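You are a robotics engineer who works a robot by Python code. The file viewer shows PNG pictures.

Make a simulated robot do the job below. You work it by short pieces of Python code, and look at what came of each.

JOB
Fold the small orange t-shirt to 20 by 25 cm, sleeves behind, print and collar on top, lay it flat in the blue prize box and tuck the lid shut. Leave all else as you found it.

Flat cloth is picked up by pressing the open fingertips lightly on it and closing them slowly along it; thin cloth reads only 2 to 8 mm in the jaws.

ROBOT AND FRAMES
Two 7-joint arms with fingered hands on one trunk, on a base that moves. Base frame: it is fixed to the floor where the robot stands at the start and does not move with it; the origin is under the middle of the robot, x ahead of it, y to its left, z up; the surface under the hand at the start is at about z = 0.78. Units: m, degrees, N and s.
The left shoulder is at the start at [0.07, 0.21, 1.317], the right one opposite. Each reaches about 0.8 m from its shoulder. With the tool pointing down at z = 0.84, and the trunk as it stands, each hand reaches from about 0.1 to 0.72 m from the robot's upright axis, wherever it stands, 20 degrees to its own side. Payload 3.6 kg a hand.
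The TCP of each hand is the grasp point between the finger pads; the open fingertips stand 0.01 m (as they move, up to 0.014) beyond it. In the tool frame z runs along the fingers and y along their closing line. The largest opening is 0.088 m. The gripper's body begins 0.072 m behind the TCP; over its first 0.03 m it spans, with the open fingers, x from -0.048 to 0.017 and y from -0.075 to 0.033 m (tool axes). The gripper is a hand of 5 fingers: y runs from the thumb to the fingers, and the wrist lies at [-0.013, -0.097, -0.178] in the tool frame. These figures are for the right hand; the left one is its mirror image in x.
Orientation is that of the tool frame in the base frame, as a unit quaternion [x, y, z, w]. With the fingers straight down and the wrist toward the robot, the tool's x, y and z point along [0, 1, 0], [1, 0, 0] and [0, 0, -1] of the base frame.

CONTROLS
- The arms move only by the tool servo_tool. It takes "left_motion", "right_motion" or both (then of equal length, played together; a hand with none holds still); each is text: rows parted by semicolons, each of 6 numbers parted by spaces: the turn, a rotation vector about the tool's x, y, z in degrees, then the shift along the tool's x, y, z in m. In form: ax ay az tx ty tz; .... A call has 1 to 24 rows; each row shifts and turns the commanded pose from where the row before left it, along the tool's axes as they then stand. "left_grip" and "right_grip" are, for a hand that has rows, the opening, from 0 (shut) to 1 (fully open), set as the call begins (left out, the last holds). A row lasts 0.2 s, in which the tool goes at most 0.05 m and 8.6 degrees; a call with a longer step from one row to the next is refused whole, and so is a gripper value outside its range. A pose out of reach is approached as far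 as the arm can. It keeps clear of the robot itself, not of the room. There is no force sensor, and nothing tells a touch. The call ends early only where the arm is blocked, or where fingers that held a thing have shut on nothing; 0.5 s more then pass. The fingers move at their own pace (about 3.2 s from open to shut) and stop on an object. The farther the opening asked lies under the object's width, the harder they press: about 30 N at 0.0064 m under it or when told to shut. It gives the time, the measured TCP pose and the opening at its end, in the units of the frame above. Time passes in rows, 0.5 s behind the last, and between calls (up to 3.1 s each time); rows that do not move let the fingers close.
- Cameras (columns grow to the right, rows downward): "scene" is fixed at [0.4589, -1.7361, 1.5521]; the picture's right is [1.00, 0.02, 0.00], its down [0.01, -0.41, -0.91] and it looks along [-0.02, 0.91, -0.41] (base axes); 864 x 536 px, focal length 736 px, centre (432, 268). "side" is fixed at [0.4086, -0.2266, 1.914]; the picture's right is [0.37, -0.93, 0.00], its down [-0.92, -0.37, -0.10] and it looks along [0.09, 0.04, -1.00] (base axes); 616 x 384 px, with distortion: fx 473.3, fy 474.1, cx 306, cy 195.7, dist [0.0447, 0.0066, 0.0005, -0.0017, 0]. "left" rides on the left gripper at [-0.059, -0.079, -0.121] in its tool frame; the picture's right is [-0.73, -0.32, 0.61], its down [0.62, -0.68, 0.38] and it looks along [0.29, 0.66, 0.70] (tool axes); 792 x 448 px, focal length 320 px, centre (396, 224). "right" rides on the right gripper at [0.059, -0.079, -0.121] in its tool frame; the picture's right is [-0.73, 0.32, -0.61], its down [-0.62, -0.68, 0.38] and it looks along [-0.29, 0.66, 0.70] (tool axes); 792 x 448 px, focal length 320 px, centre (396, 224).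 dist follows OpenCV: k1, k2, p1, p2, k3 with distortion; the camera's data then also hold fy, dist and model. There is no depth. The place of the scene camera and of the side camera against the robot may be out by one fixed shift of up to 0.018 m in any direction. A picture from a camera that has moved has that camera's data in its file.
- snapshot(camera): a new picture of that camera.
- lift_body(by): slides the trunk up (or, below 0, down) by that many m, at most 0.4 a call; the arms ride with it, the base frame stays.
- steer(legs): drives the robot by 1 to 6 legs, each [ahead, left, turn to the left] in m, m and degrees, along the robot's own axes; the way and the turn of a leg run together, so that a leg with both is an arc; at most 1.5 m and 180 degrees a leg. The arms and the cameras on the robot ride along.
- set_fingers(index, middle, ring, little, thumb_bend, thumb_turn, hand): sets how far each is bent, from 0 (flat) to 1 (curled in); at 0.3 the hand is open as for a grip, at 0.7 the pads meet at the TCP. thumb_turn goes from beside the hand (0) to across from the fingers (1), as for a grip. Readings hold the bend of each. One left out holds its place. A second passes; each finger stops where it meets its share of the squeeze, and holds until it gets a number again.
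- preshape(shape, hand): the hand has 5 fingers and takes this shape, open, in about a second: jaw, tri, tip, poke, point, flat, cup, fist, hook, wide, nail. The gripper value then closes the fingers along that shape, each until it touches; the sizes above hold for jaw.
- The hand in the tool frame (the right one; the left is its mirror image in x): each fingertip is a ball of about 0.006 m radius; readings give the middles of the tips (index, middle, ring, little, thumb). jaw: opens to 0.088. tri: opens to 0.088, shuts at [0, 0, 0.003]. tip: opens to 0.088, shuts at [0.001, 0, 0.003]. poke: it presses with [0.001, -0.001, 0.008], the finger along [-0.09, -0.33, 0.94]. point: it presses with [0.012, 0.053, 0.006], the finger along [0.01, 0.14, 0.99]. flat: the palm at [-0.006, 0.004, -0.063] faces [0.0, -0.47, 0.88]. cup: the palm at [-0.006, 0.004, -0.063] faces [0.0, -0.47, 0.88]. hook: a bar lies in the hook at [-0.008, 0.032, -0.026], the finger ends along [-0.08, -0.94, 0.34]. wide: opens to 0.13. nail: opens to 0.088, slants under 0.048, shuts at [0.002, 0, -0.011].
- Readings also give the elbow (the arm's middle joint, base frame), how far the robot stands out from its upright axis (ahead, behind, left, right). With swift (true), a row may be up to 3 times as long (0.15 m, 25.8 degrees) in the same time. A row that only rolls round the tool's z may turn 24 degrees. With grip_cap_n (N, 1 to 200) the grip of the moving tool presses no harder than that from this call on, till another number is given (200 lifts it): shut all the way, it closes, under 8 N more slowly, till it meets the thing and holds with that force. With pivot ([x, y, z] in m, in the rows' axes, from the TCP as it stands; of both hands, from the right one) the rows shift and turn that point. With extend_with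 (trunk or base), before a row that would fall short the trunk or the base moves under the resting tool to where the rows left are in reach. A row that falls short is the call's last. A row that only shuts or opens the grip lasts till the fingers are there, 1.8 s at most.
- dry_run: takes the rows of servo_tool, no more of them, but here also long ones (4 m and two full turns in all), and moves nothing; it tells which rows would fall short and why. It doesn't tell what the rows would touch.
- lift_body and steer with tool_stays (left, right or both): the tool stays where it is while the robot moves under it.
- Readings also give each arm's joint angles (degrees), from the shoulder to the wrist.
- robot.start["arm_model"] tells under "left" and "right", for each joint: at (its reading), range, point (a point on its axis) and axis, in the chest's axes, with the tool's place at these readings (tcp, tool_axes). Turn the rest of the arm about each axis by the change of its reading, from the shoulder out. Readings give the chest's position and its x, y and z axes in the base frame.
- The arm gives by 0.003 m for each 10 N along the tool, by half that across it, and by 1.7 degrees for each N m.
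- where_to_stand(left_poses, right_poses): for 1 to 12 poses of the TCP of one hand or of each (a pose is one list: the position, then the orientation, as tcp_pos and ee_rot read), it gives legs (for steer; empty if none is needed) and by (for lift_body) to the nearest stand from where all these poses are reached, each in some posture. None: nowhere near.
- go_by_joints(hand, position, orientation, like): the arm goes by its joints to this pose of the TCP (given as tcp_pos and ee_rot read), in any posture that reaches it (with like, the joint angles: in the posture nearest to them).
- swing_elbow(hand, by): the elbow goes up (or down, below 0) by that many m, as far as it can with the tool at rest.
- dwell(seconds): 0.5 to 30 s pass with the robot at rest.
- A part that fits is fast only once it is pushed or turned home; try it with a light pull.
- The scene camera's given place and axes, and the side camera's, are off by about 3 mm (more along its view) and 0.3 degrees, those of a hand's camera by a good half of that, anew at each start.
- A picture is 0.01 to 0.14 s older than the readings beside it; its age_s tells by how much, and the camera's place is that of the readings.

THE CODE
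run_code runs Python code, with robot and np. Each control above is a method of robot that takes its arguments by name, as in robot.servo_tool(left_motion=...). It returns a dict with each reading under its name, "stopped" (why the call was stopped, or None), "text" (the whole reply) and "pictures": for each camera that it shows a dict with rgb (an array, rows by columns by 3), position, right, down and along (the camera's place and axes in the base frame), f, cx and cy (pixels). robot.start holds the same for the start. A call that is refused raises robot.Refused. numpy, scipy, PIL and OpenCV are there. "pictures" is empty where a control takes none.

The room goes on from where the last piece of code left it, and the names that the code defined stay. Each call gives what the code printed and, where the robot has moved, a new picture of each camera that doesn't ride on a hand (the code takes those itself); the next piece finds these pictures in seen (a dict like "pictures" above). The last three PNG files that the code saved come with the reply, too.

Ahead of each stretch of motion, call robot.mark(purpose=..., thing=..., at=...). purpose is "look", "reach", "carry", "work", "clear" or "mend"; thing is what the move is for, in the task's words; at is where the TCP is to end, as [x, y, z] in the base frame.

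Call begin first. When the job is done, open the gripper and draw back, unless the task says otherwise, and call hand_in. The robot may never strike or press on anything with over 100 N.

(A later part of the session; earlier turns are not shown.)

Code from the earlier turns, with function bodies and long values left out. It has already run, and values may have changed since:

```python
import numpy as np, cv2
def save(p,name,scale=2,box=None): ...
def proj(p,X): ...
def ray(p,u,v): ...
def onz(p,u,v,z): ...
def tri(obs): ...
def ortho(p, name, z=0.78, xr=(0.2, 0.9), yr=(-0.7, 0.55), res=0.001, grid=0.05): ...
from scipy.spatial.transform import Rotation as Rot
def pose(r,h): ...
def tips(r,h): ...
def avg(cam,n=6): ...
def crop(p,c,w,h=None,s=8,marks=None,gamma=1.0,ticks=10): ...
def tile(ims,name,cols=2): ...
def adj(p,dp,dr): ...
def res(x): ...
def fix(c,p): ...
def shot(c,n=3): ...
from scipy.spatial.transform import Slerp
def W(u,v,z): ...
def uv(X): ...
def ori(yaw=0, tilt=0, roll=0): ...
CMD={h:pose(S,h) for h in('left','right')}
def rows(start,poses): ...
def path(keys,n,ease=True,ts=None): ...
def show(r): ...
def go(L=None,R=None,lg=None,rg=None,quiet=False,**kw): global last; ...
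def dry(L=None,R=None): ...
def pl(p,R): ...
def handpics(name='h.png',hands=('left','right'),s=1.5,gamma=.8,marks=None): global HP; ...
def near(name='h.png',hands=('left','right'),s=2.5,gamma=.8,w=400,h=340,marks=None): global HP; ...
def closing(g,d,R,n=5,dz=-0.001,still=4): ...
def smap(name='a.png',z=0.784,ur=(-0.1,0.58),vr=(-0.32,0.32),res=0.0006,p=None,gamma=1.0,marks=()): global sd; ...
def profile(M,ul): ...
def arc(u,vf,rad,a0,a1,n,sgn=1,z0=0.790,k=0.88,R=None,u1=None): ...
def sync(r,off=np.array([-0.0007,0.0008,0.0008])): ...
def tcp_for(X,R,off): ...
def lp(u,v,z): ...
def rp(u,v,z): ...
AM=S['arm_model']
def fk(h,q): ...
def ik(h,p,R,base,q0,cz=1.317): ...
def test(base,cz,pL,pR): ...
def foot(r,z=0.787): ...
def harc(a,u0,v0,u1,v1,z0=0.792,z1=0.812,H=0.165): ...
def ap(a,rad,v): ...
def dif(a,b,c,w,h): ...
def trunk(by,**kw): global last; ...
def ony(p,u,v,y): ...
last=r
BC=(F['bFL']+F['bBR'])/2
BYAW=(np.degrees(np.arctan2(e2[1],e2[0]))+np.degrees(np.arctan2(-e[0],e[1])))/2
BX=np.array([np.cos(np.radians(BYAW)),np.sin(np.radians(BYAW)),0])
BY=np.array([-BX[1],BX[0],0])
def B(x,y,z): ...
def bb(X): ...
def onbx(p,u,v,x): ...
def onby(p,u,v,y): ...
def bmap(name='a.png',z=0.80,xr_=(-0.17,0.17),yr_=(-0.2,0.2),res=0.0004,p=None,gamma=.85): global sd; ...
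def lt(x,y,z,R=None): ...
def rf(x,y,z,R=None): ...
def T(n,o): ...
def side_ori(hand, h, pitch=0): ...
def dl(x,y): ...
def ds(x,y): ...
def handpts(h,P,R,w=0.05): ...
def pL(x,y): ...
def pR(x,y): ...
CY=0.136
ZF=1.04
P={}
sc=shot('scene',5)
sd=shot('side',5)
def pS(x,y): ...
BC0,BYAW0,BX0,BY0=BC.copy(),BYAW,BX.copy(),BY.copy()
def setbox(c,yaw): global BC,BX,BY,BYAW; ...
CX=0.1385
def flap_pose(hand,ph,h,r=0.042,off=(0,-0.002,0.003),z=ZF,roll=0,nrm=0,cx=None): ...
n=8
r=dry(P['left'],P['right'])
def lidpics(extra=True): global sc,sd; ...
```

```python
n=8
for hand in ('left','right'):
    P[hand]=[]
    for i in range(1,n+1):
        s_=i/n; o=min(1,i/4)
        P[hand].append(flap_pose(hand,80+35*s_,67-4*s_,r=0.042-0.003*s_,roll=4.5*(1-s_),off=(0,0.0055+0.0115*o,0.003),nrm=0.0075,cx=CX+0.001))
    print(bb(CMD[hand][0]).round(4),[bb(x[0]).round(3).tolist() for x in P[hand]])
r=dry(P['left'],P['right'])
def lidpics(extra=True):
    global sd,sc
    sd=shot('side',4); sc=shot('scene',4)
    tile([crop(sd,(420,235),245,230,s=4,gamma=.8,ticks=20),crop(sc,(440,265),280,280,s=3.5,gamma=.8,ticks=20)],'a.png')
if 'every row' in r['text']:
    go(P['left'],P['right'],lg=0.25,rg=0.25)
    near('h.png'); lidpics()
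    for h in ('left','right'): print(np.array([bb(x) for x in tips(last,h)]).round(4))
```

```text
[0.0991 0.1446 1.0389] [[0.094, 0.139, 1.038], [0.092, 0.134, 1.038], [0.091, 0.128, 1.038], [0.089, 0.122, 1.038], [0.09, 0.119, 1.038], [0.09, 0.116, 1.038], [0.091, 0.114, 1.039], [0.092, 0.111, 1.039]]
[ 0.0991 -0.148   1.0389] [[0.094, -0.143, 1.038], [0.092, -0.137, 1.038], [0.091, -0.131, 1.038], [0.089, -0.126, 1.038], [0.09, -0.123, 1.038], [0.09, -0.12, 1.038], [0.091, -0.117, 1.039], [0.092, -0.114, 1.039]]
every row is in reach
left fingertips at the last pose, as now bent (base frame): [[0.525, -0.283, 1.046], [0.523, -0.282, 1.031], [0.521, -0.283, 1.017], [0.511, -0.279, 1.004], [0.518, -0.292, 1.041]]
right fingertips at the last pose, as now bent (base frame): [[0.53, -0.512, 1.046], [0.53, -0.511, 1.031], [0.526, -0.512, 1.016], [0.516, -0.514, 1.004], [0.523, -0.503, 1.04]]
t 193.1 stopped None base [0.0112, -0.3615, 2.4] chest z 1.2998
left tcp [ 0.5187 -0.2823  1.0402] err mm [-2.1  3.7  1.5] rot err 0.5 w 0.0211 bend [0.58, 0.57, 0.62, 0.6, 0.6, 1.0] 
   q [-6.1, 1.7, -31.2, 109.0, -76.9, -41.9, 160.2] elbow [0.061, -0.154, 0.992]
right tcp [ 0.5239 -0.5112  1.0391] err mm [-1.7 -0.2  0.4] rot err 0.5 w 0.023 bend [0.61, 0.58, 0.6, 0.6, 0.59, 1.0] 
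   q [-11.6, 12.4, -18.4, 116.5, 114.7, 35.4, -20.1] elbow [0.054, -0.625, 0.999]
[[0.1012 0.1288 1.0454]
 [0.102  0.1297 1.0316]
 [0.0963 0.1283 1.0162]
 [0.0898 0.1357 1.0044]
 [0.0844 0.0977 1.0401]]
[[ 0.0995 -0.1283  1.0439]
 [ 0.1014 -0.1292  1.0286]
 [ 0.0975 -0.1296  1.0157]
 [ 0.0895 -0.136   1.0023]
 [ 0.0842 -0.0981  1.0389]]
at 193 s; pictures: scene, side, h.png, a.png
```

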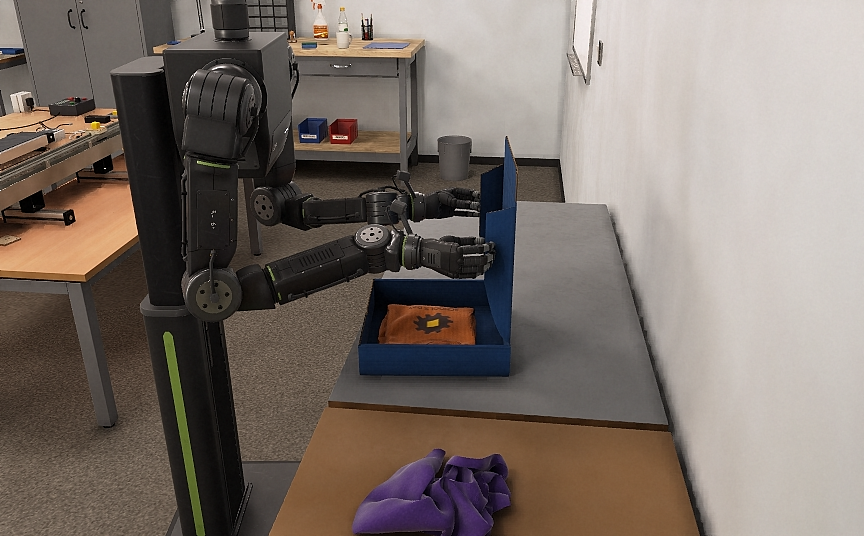

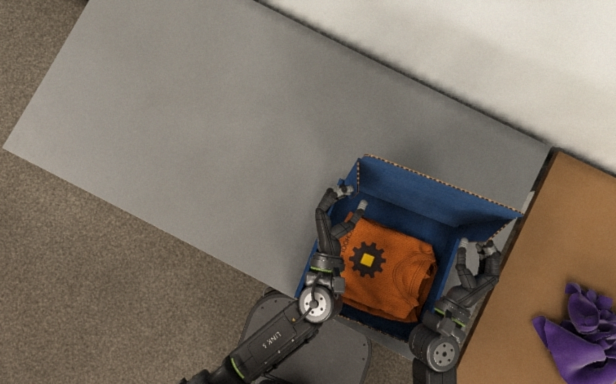

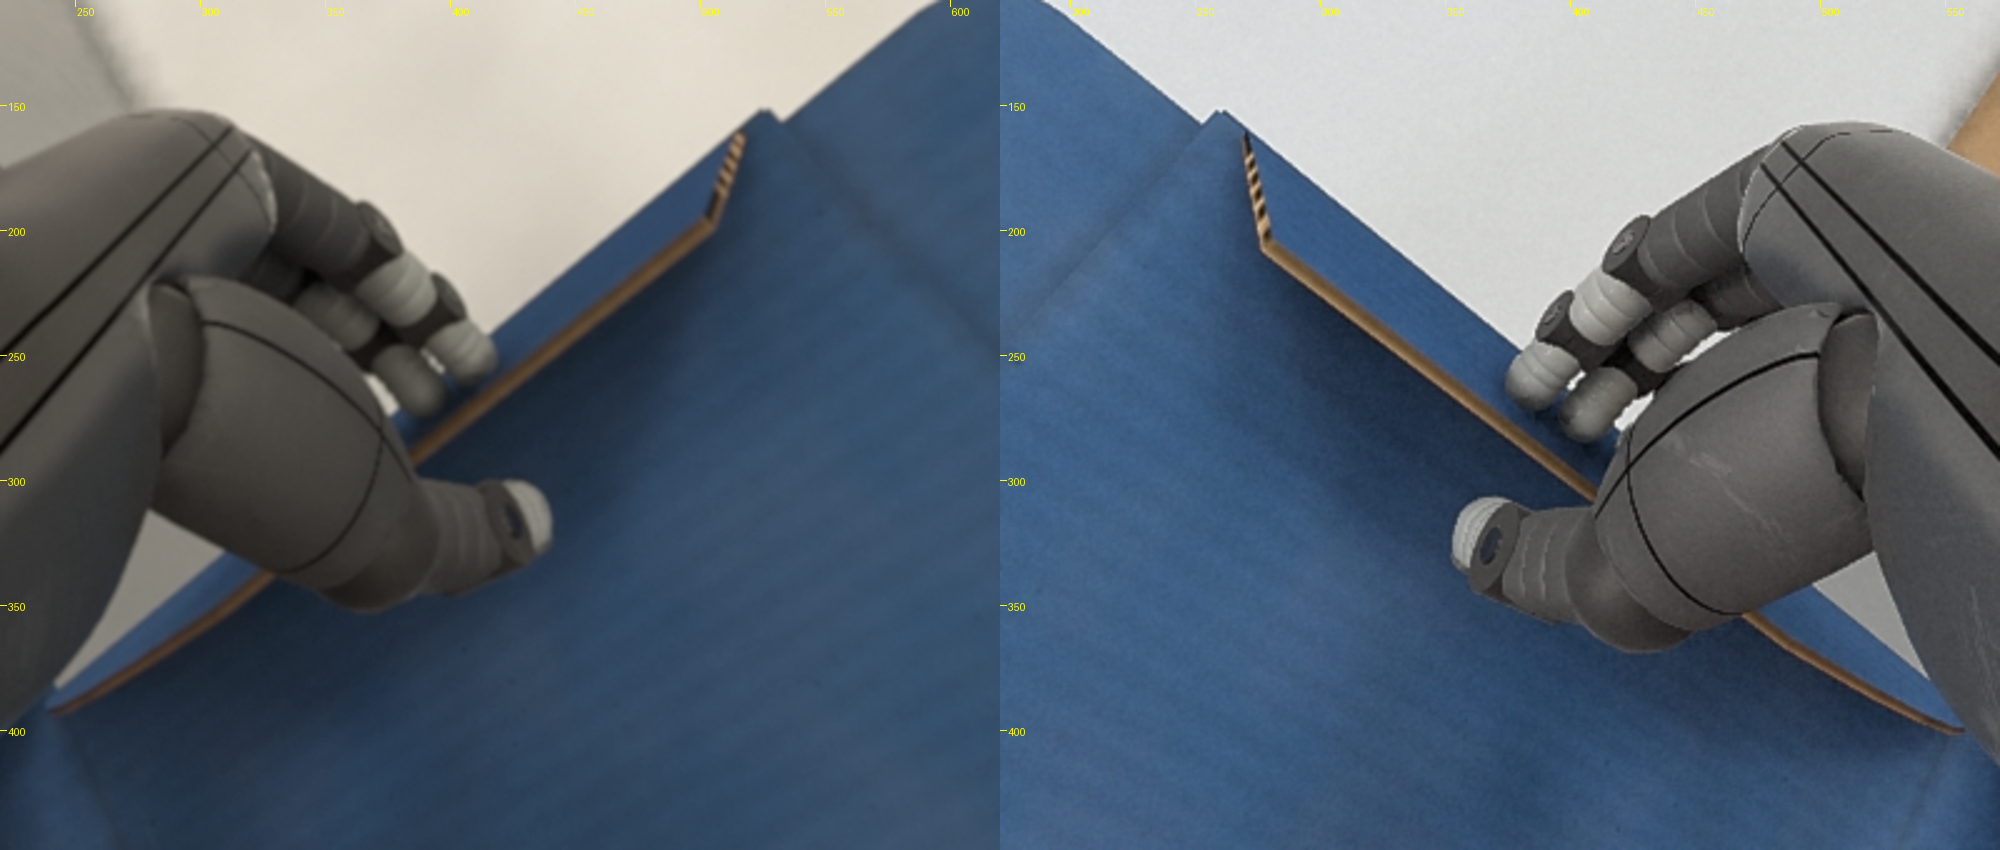

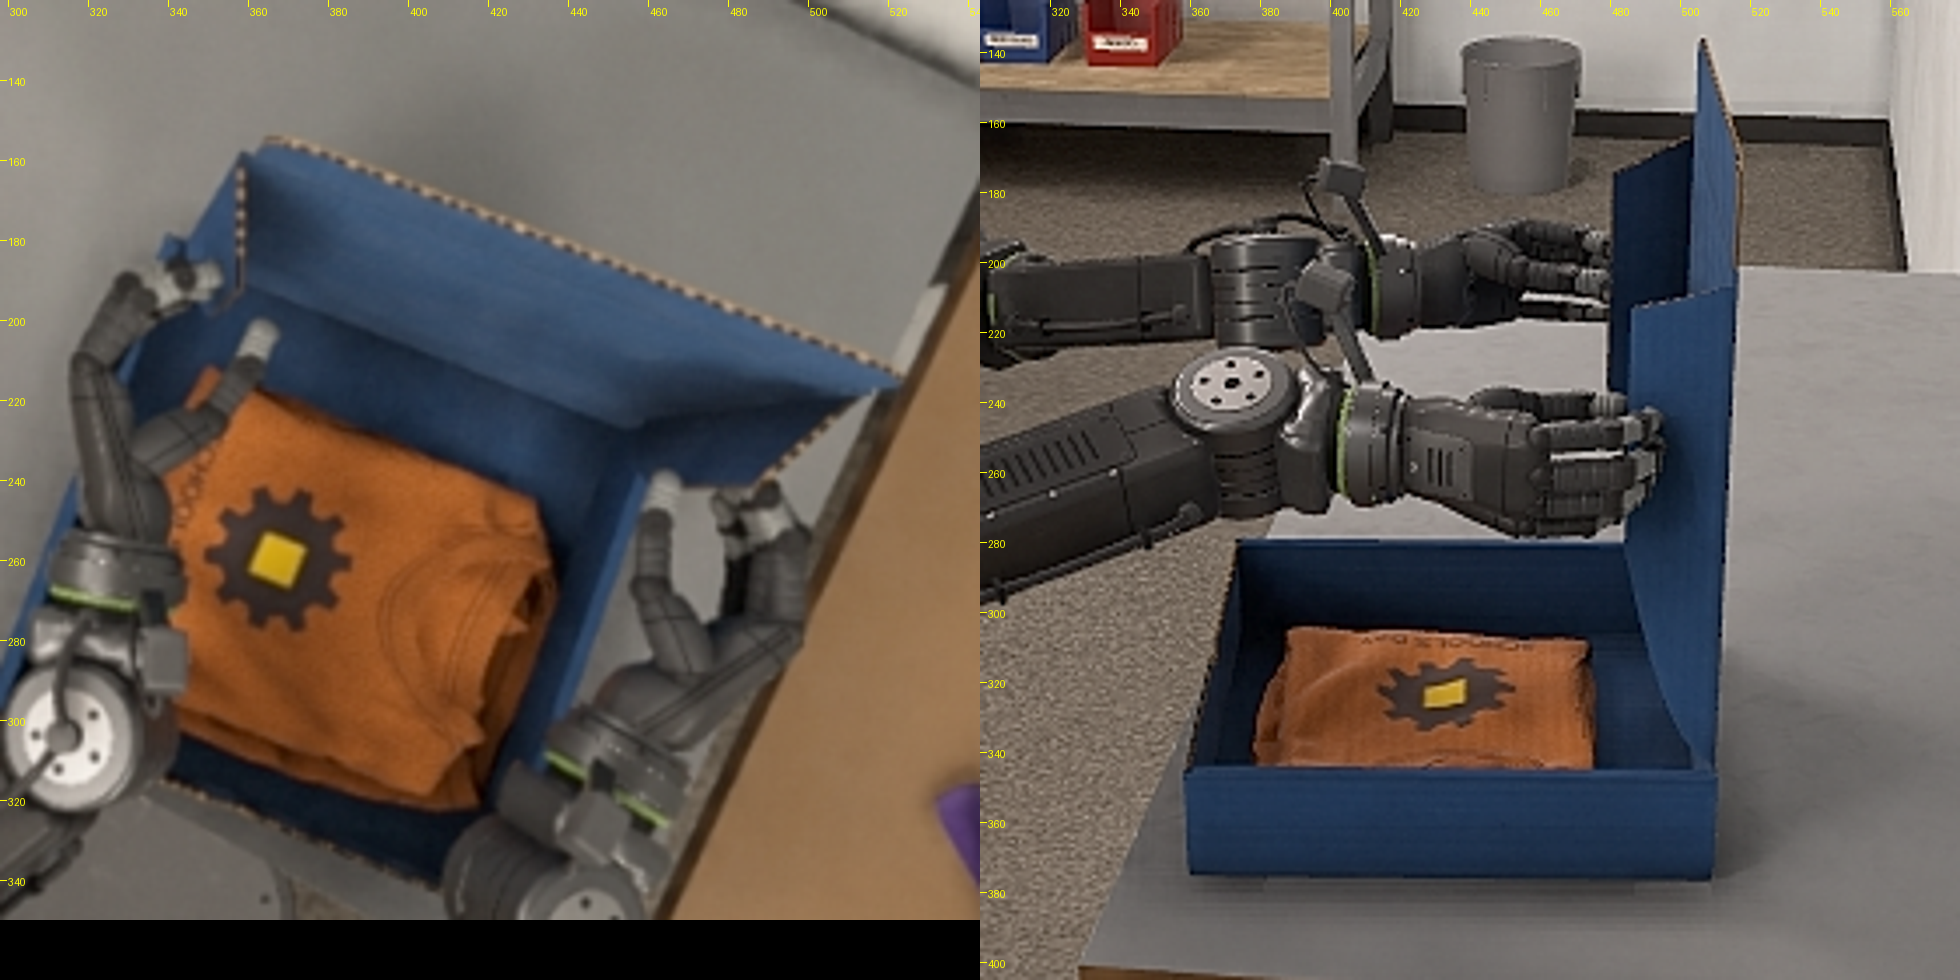

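```python
n=8
for hand in ('left','right'):
    ks=[CMD[hand]]+[flap_pose(hand,ph,63,r=r_,off=(0,0.017,0.003),nrm=0.0075,cx=CX+0.001) for ph,r_ in ((100,0.040),(85,0.0415),(70,0.043),(58,0.046))]
    P[hand]=path(ks,n,ts=[0,1,2,3,4])
r=dry(P['left'],P['right'])
if 'every row' in r['text']:
    robot.mark(purpose='clear',thing='side flaps of the box lid',at=P['right'][-1][0].tolist())
    go(P['left'],P['right'])
    near('h.png'); lidpics()
    for h in ('left','right'): print(np.array([bb(x) for x in tips(last,h)]).round(4))
```

```text
every row is in reach
left fingertips at the last pose, as now bent (base frame): [[0.533, -0.231, 1.045], [0.534, -0.229, 1.031], [0.529, -0.229, 1.017], [0.522, -0.222, 1.004], [0.517, -0.261, 1.04]]
right fingertips at the last pose, as now bent (base frame): [[0.539, -0.562, 1.045], [0.54, -0.564, 1.031], [0.537, -0.565, 1.017], [0.529, -0.572, 1.004], [0.523, -0.534, 1.04]]
t 195.7 stopped None base [0.0112, -0.3615, 2.4] chest z 1.2995
left tcp [ 0.5222 -0.2427  1.0404] err mm [-1.2  2.8  1.7] rot err 0.3 w 0.0218 bend [0.61, 0.6, 0.6, 0.6, 0.61, 1.0] 
   q [-6.6, 6.9, -27.5, 111.9, -70.7, -39.7, 159.2] elbow [0.058, -0.124, 0.993]
right tcp [ 0.5291 -0.5498  1.0396] err mm [-0.9  1.5  0.9] rot err 0.3 w 0.0219 bend [0.6, 0.6, 0.6, 0.6, 0.6, 1.0] 
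   q [-12.2, 17.7, -14.3, 116.9, 119.8, 33.2, -18.6] elbow [0.054, -0.655, 1.006]
[[0.1043 0.1675 1.0449]
 [0.1046 0.1683 1.0319]
 [0.1023 0.1695 1.017 ]
 [0.0942 0.1752 1.0046]
 [0.0886 0.1372 1.0404]]
[[ 0.1048 -0.1666  1.0445]
 [ 0.1054 -0.1655  1.0297]
 [ 0.1019 -0.1683  1.0162]
 [ 0.094  -0.1746  1.0027]
 [ 0.0885 -0.1368  1.0394]]
at 196 s; pictures: scene, side, h.png, a.png
```

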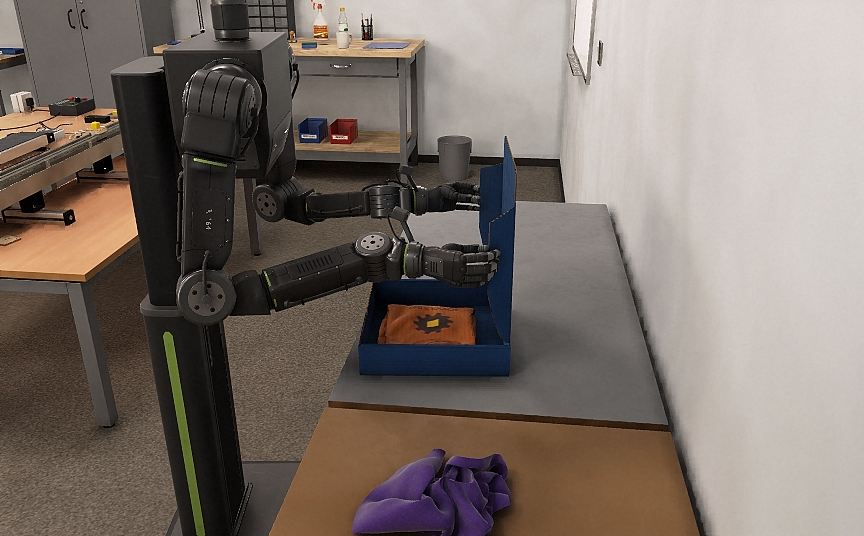

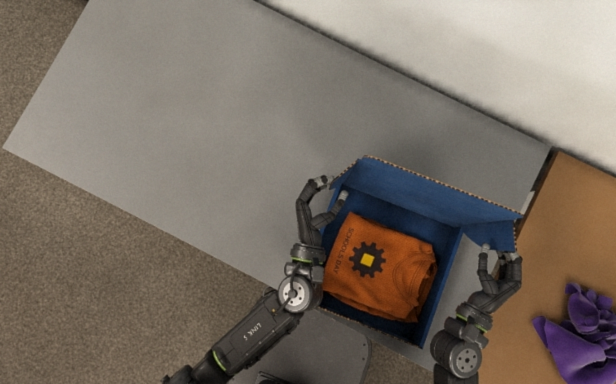

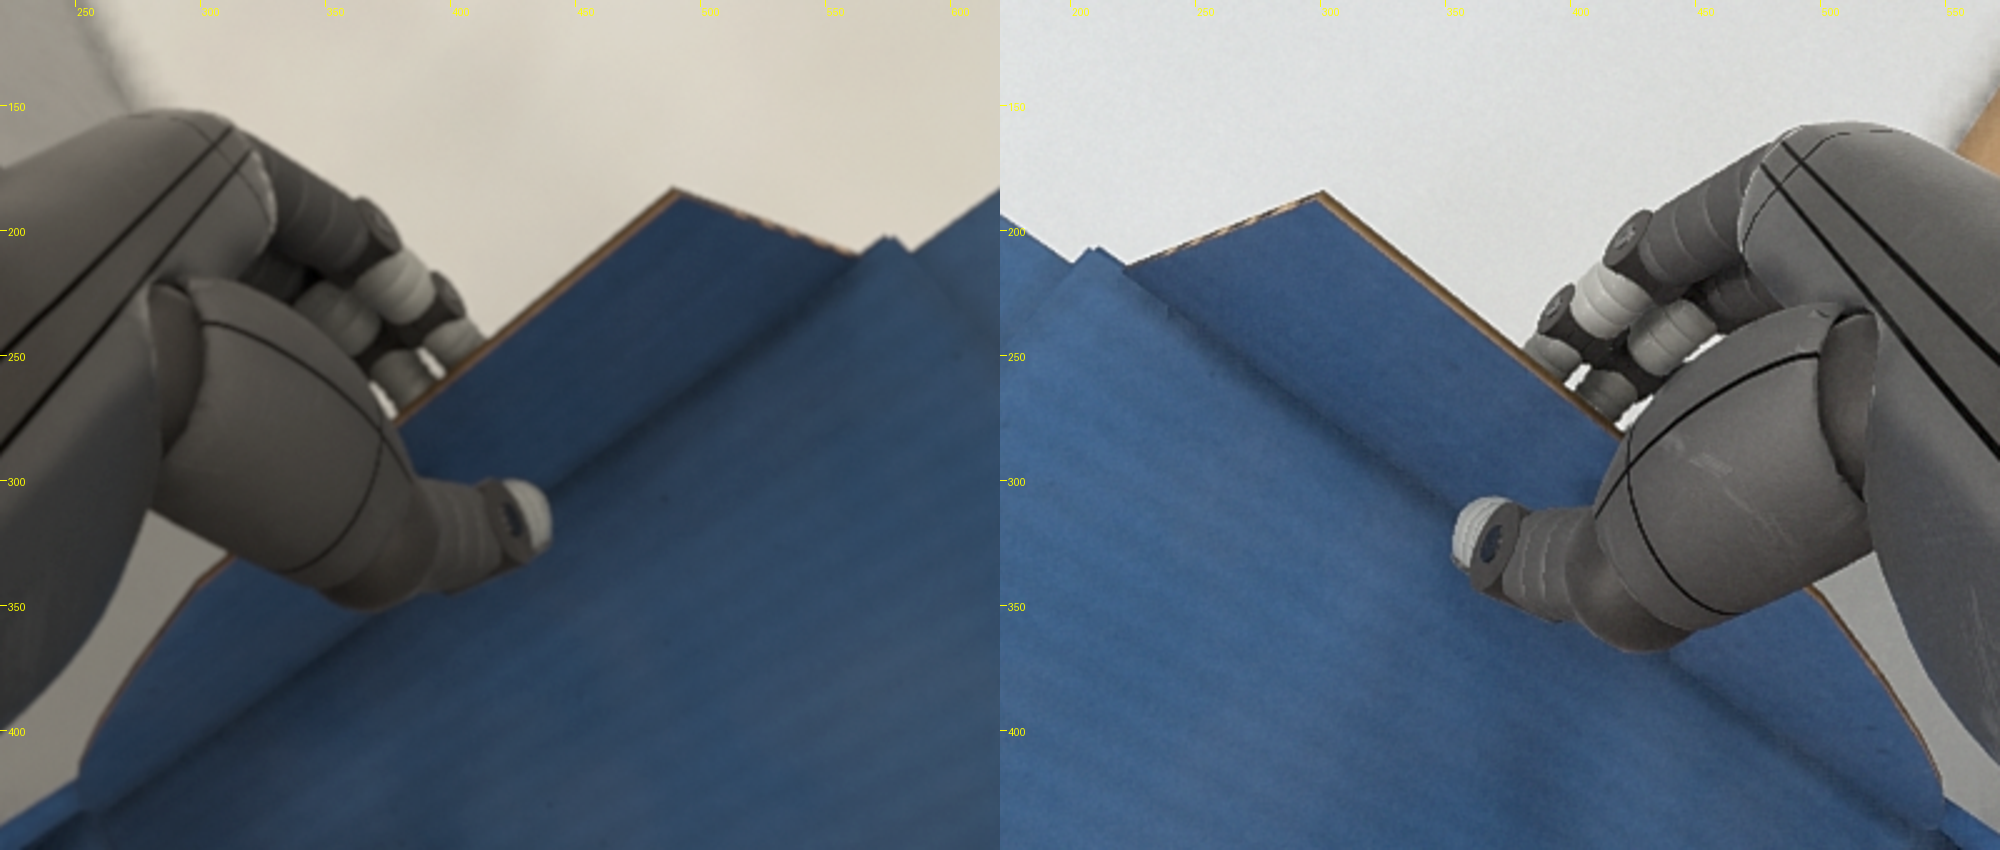

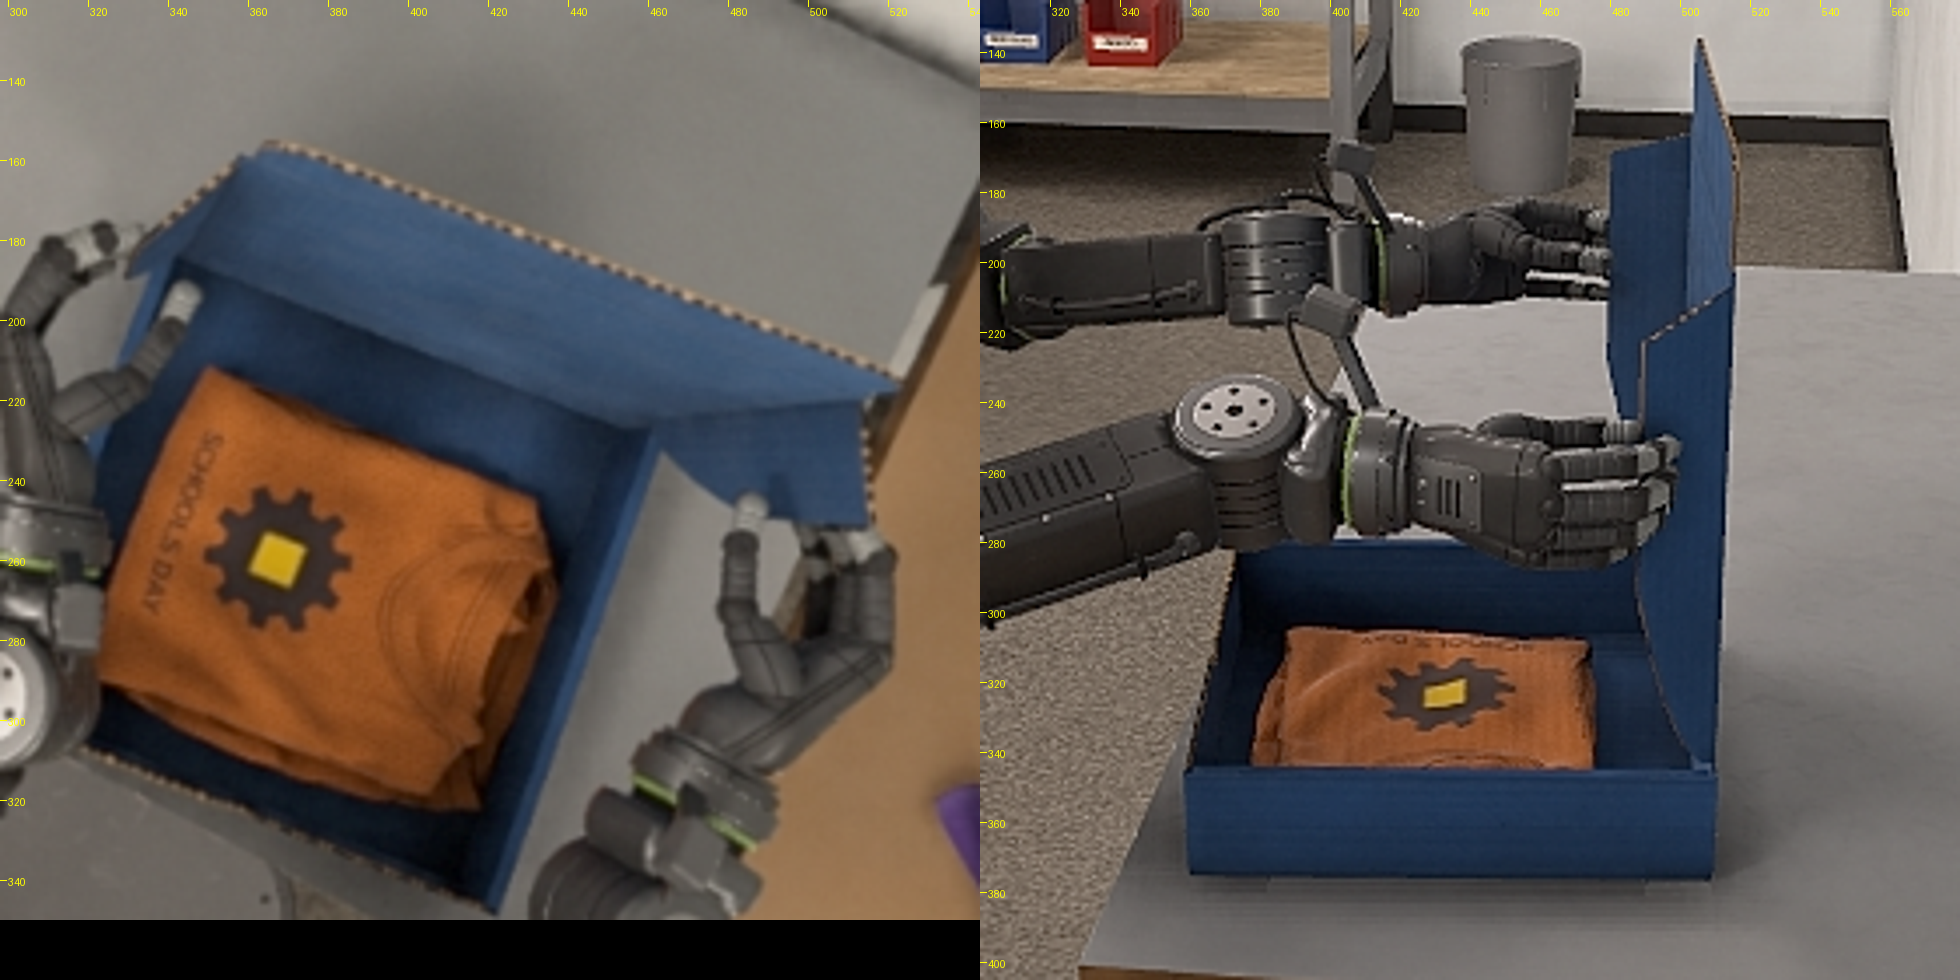

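```python
go([CMD['left']],[CMD['right']],lg=0.55,rg=0.55)
near('h.png'); lidpics()
for h in ('left','right'): print(np.array([bb(x) for x in tips(last,h)]).round(4))
```

```text
t 196.7 stopped None base [0.0112, -0.3615, 2.4] chest z 1.2995
left tcp [ 0.5221 -0.2429  1.0403] err mm [-1.3  2.6  1.6] rot err 0.3 w 0.0469 bend [0.49, 0.48, 0.48, 0.47, 0.48, 1.0] 
   q [-6.6, 6.8, -27.5, 111.9, -70.7, -39.7, 159.2] elbow [0.058, -0.124, 0.993]
right tcp [ 0.529  -0.5497  1.0396] err mm [-1.   1.6  0.9] rot err 0.3 w 0.0467 bend [0.48, 0.48, 0.48, 0.48, 0.5, 1.0] 
   q [-12.2, 17.6, -14.3, 116.9, 119.8, 33.2, -18.6] elbow [0.054, -0.655, 1.006]
[[0.1106 0.179  1.0449]
 [0.1102 0.179  1.0319]
 [0.1074 0.1801 1.0177]
 [0.0992 0.188  1.0056]
 [0.0831 0.125  1.0404]]
[[ 0.1099 -0.1774  1.044 ]
 [ 0.1114 -0.1777  1.0291]
 [ 0.1077 -0.18    1.0167]
 [ 0.0995 -0.1852  1.0026]
 [ 0.0823 -0.1239  1.0403]]
at 197 s; pictures: scene, side, h.png, a.png
```

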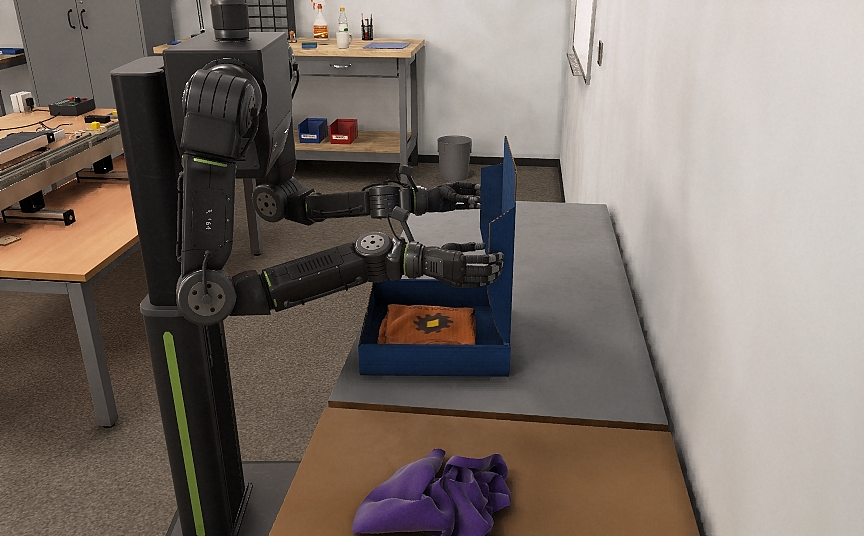

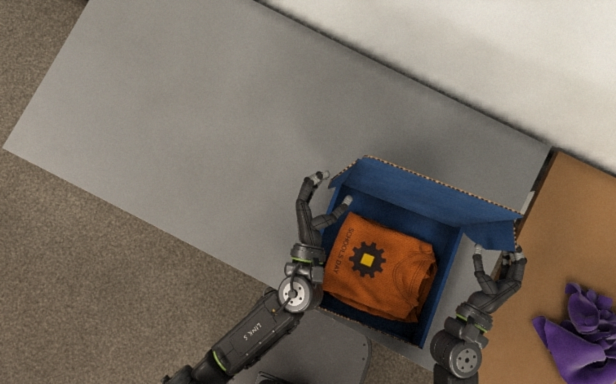

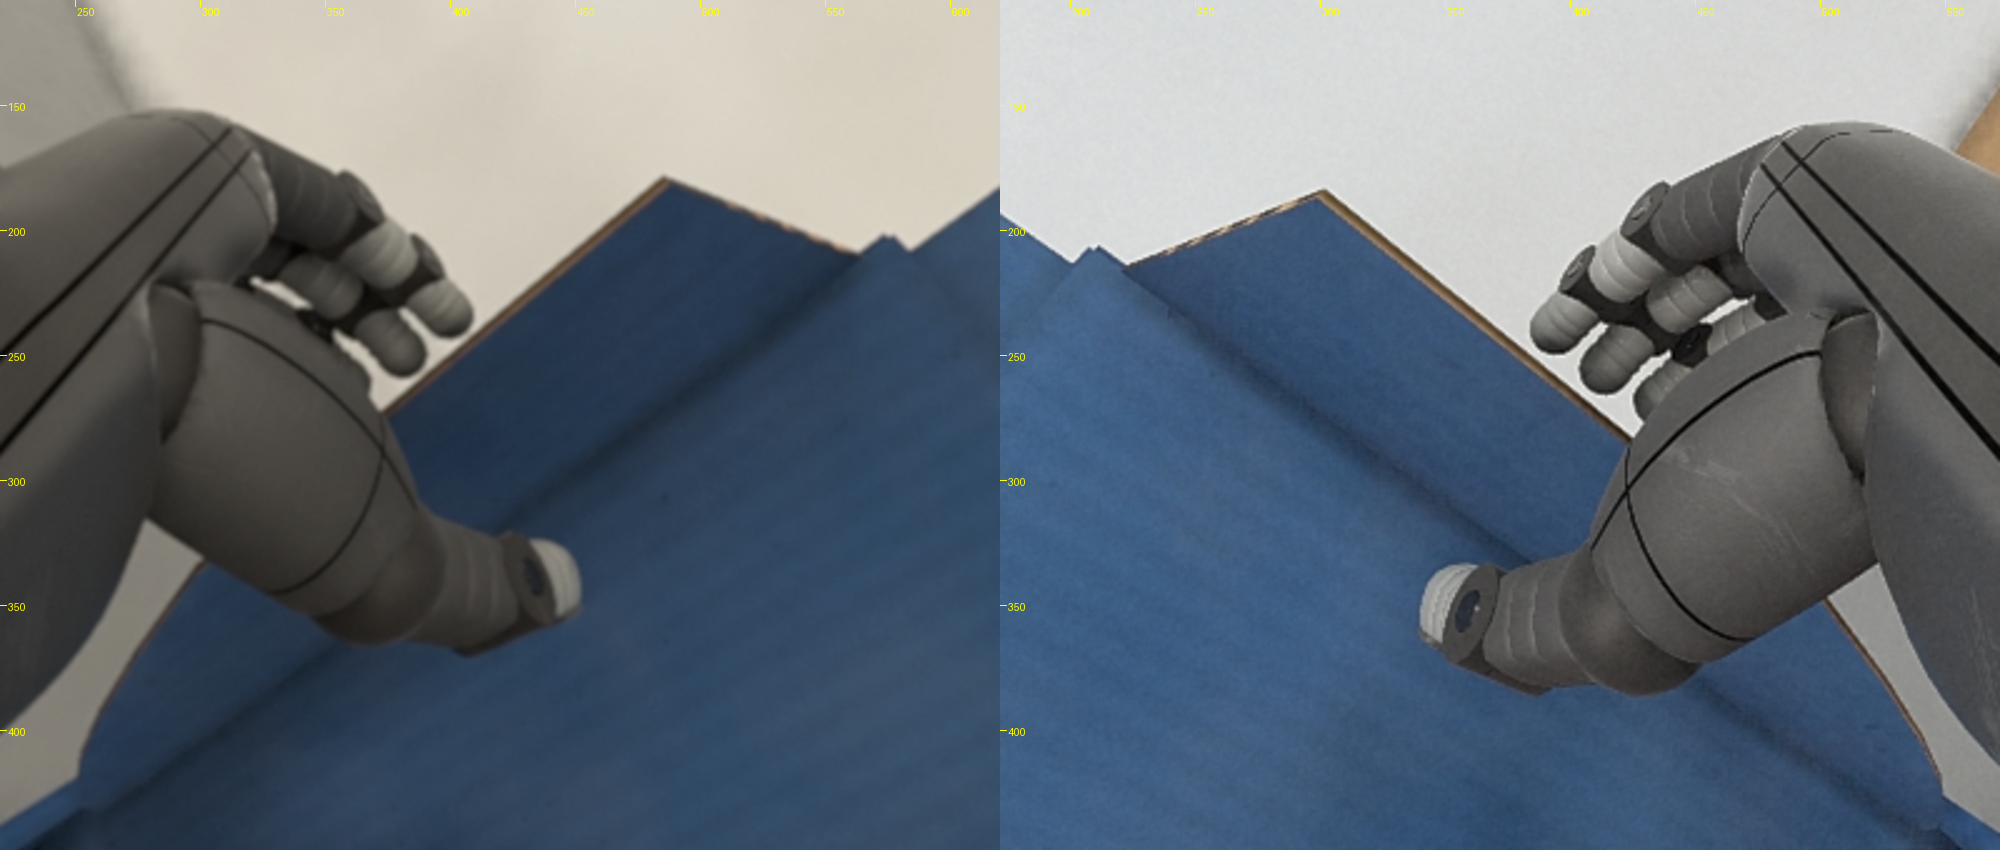

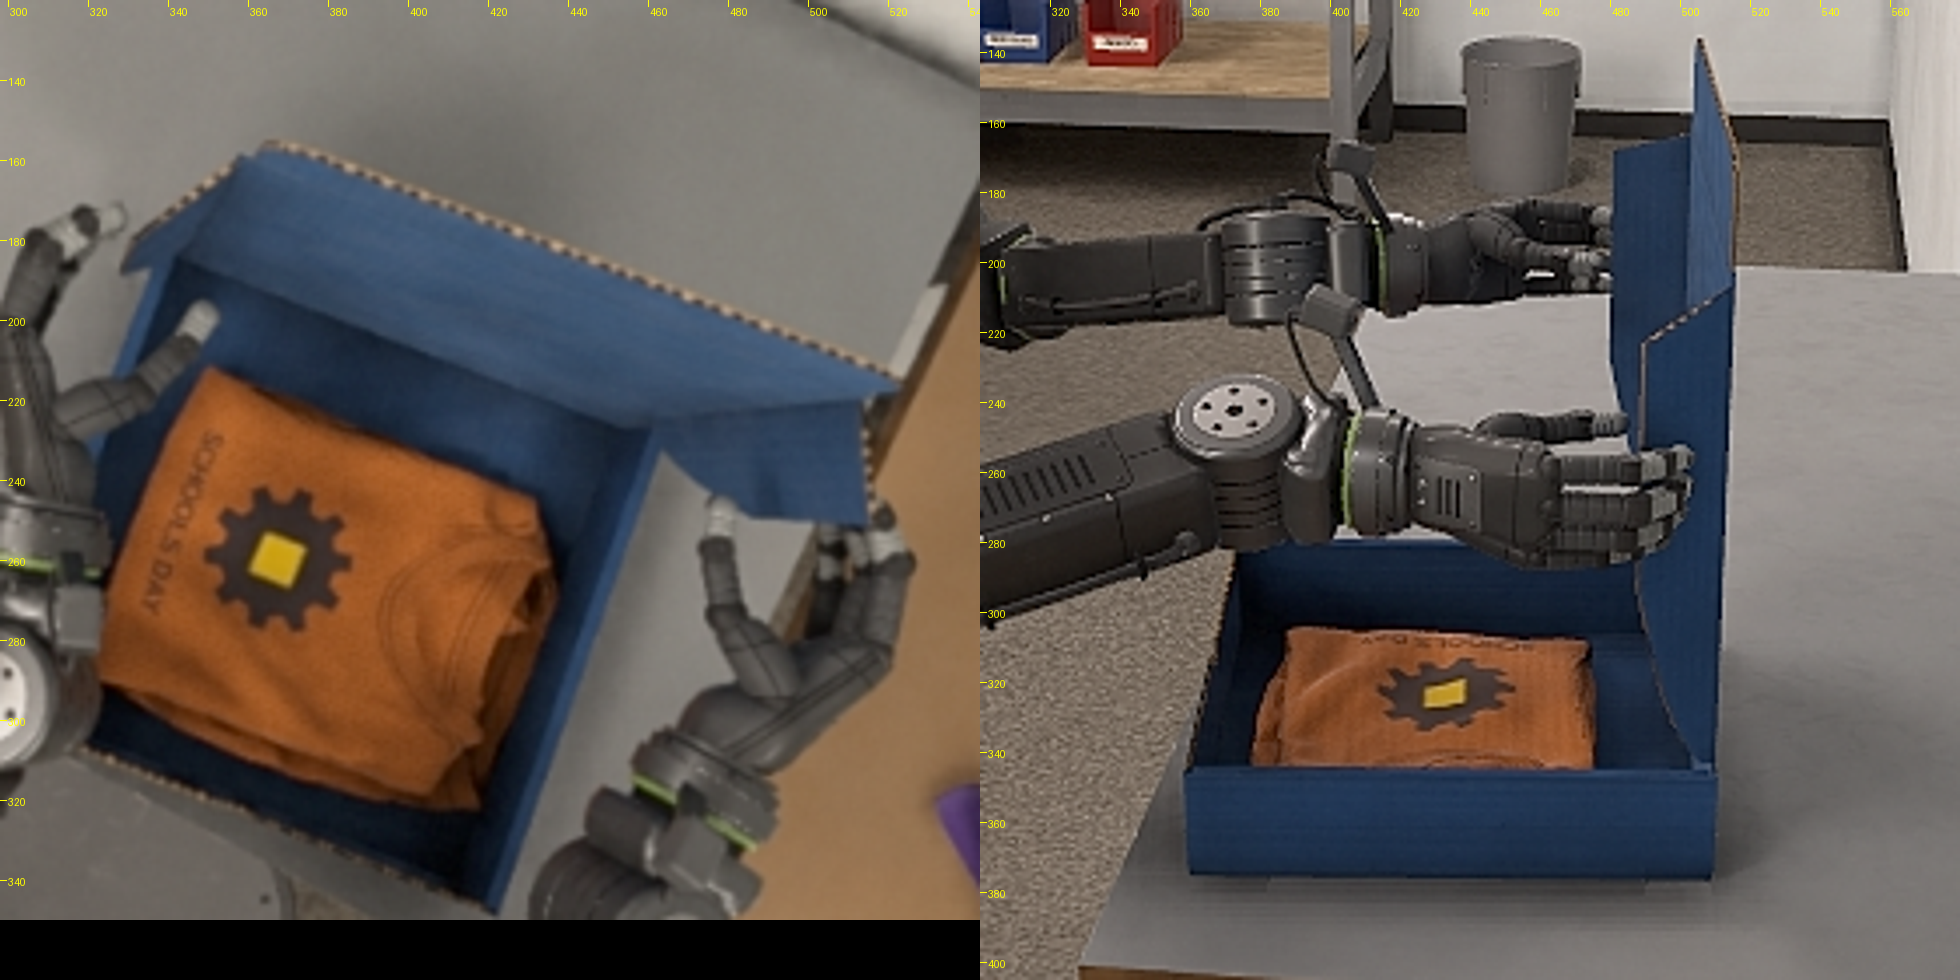

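```python
hl,hr=HP['left'],HP['right']
nL=lambda x,y:(hl,220+x/2.5,108+y/2.5); nR=lambda x,y:(hr,172+(x-1000)/2.5,108+y/2.5); oS=lambda x,y:(sd,298+x/4,120+y/4)
T('L crease',[nL(888,237),oS(242,156)]); T('R crease',[nR(1095,248),oS(868,397)])
T('L corner',[nL(666,180),oS(131,243)]); T('R corner',[nR(1324,192),oS(868,526)])
for x,y in ((300,152),(800,347)): print(bb(onz(*oS(x,y),1.179)).round(4))
print('front right corner',bb(onz(*oS(497,914),0.846)).round(4))
CXL=0.140;ZC=1.124;BYF=-0.045
def front_pose(ps,t,r=0.042,off=(0,-0.002,0.003),roll=0,nrm=0,cx=None,by=BYF):
    a=np.radians(ps); cx=CXL if cx is None else cx
    X=B(cx-r*np.sin(a)+nrm*np.cos(a),by,ZC+r*np.cos(a)+nrm*np.sin(a))-np.array([-0.001,0.0015,0.001])
    R=ori(BYAW,t,0)*Rot.from_euler('z',-roll,degrees=True); return (X-R.apply(np.array(off)),R)
for t0 in (15,25,35):
    g=front_pose(0,t0,roll=4.5); p0,R0=CMD['right']
    S=Slerp([0,1],Rot.from_quat([R0.as_quat(),g[1].as_quat()]))
    ks=[(p0,R0),(p0-R0.apply([0,0,0.04])+[0,0,0.01],S(0.03)),(B(0.045,-0.125,1.15),S(0.5)),(B(0.10,-0.06,1.215),S(0.92)),(g[0]+[-0.008,0,0.028],g[1]),g]
    Rr=path(ks,24,ts=[0,1,3.2,5.4,6.2,7])
    print(t0); r=dry(None,Rr)
```

```text
L crease [0.14  0.139 1.124] [[-0.1, -0.0], [0.0, 0.0]]
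R crease [ 0.135 -0.136  1.125] [[-1.1, 2.9], [1.0, 0.3]]
L corner [0.094 0.169 1.098] [[-1.4, -1.5], [0.5, 0.1]]
R corner [ 0.089 -0.164  1.098] [[-2.0, 5.8], [1.5, 0.7]]
[0.1381 0.1208 1.179 ]
[ 0.1335 -0.0832  1.179 ]
front right corner [-0.1443 -0.1425  0.846 ]
15
right hand would fall short: row 10, 11, 12, 13, 14, 15, 16, 17, 18, 19, 20 (row 10: joint 4, 5 at its end (1 is at the shoulder); short by 0.01 m and 3.0 degrees; another posture of the arm reaches the last pose; with extend_with the robot looks for a place from which the rows are in reach)
right fingertips at the last pose, as now bent (base frame): [[0.603, -0.433, 1.174], [0.604, -0.448, 1.173], [0.605, -0.461, 1.177], [0.605, -0.474, 1.188], [0.544, -0.444, 1.159]]
25
right hand would fall short: row 10, 11, 12, 13, 14, 15, 16, 17, 18, 19, 20 (row 10: joint 4 at its end (1 is at the shoulder); short by 0.006 m and 2.0 degrees; another posture of the arm reaches the last pose; with extend_with the robot looks for a place from which the rows are in reach)
right fingertips at the last pose, as now bent (base frame): [[0.601, -0.433, 1.179], [0.603, -0.448, 1.179], [0.602, -0.461, 1.183], [0.601, -0.474, 1.193], [0.546, -0.444, 1.155]]
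35
right hand would fall short: row 11, 12, 13, 14, 16, 17, 18, 19 (row 11: joint 4 at its end (1 is at the shoulder); short by 0.019 m and 7.0 degrees; another posture of the arm reaches the last pose; with extend_with the robot looks for a place from which the rows are in reach)
right fingertips at the last pose, as now bent (base frame): [[0.598, -0.433, 1.184], [0.6, -0.448, 1.184], [0.599, -0.461, 1.188], [0.596, -0.474, 1.198], [0.548, -0.444, 1.15]]
at 197 s; pictures: scene, side
```

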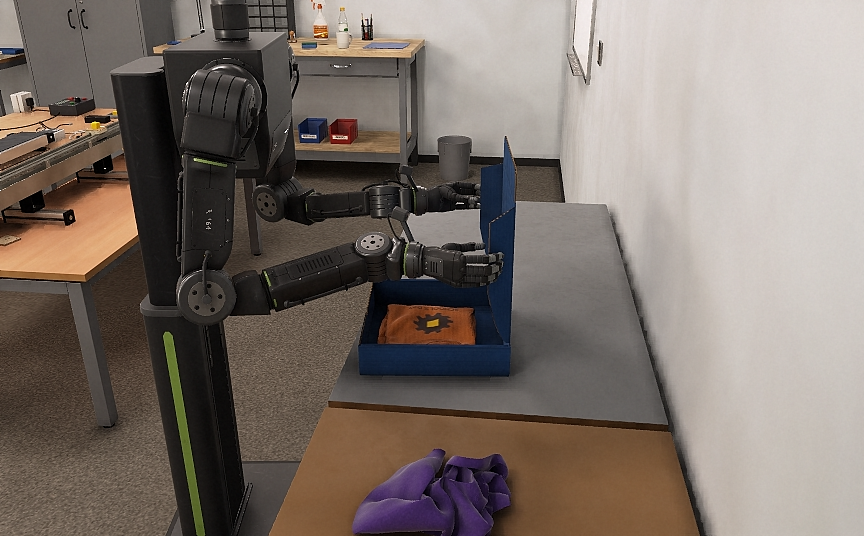

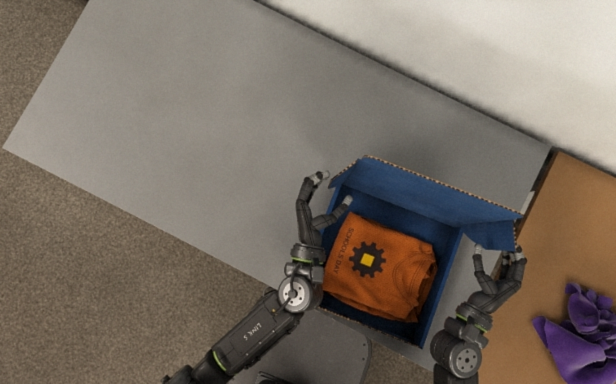

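```python
setbox(BC+0.004*BY,BYAW-1.0); print(BC,BYAW)
sc=shot('scene',4)
crop(sc,(150,290),300,490,s=3,gamma=.7,ticks=20).save('d.png')
for z in (0.70,0.75,0.80):
    print(z,[onz(sc,u,v,z).round(3).tolist() for u,v in ((139,236),(96,277),(120,150))])
print('leg foot',onz(sc,108,425,0).round(3), 'far leg',onz(sc,252,252,0).round(3))
print('base rear',onz(sc,168,530,0.3).round(3))
for h in ('left','right'): print(AM[h]['range'])
```

```text
[ 0.43153531 -0.39474048  0.        ] 0.23479620983534888
0.7 [[-0.504, 0.366, 0.7], [-0.504, 0.063, 0.7], [-0.981, 1.374, 0.7]]
0.75 [[-0.447, 0.241, 0.75], [-0.447, -0.043, 0.75], [-0.895, 1.189, 0.75]]
0.8 [[-0.39, 0.116, 0.8], [-0.39, -0.15, 0.8], [-0.81, 1.004, 0.8]]
leg foot [-0.723  0.347  0.   ] far leg [-0.603  1.893  0.   ]
base rear [-0.184 -0.452  0.3  ]
[[-66.0, 170.0], [-23.0, 147.0], [-147.0, 147.0], [2.0, 144.0], [-164.0, 164.0], [-81.0, 81.0], [-172.0, 172.0]]
[[-66.0, 170.0], [-23.0, 147.0], [-147.0, 147.0], [2.0, 144.0], [-164.0, 164.0], [-81.0, 81.0], [-172.0, 172.0]]
at 197 s; pictures: d.png
```

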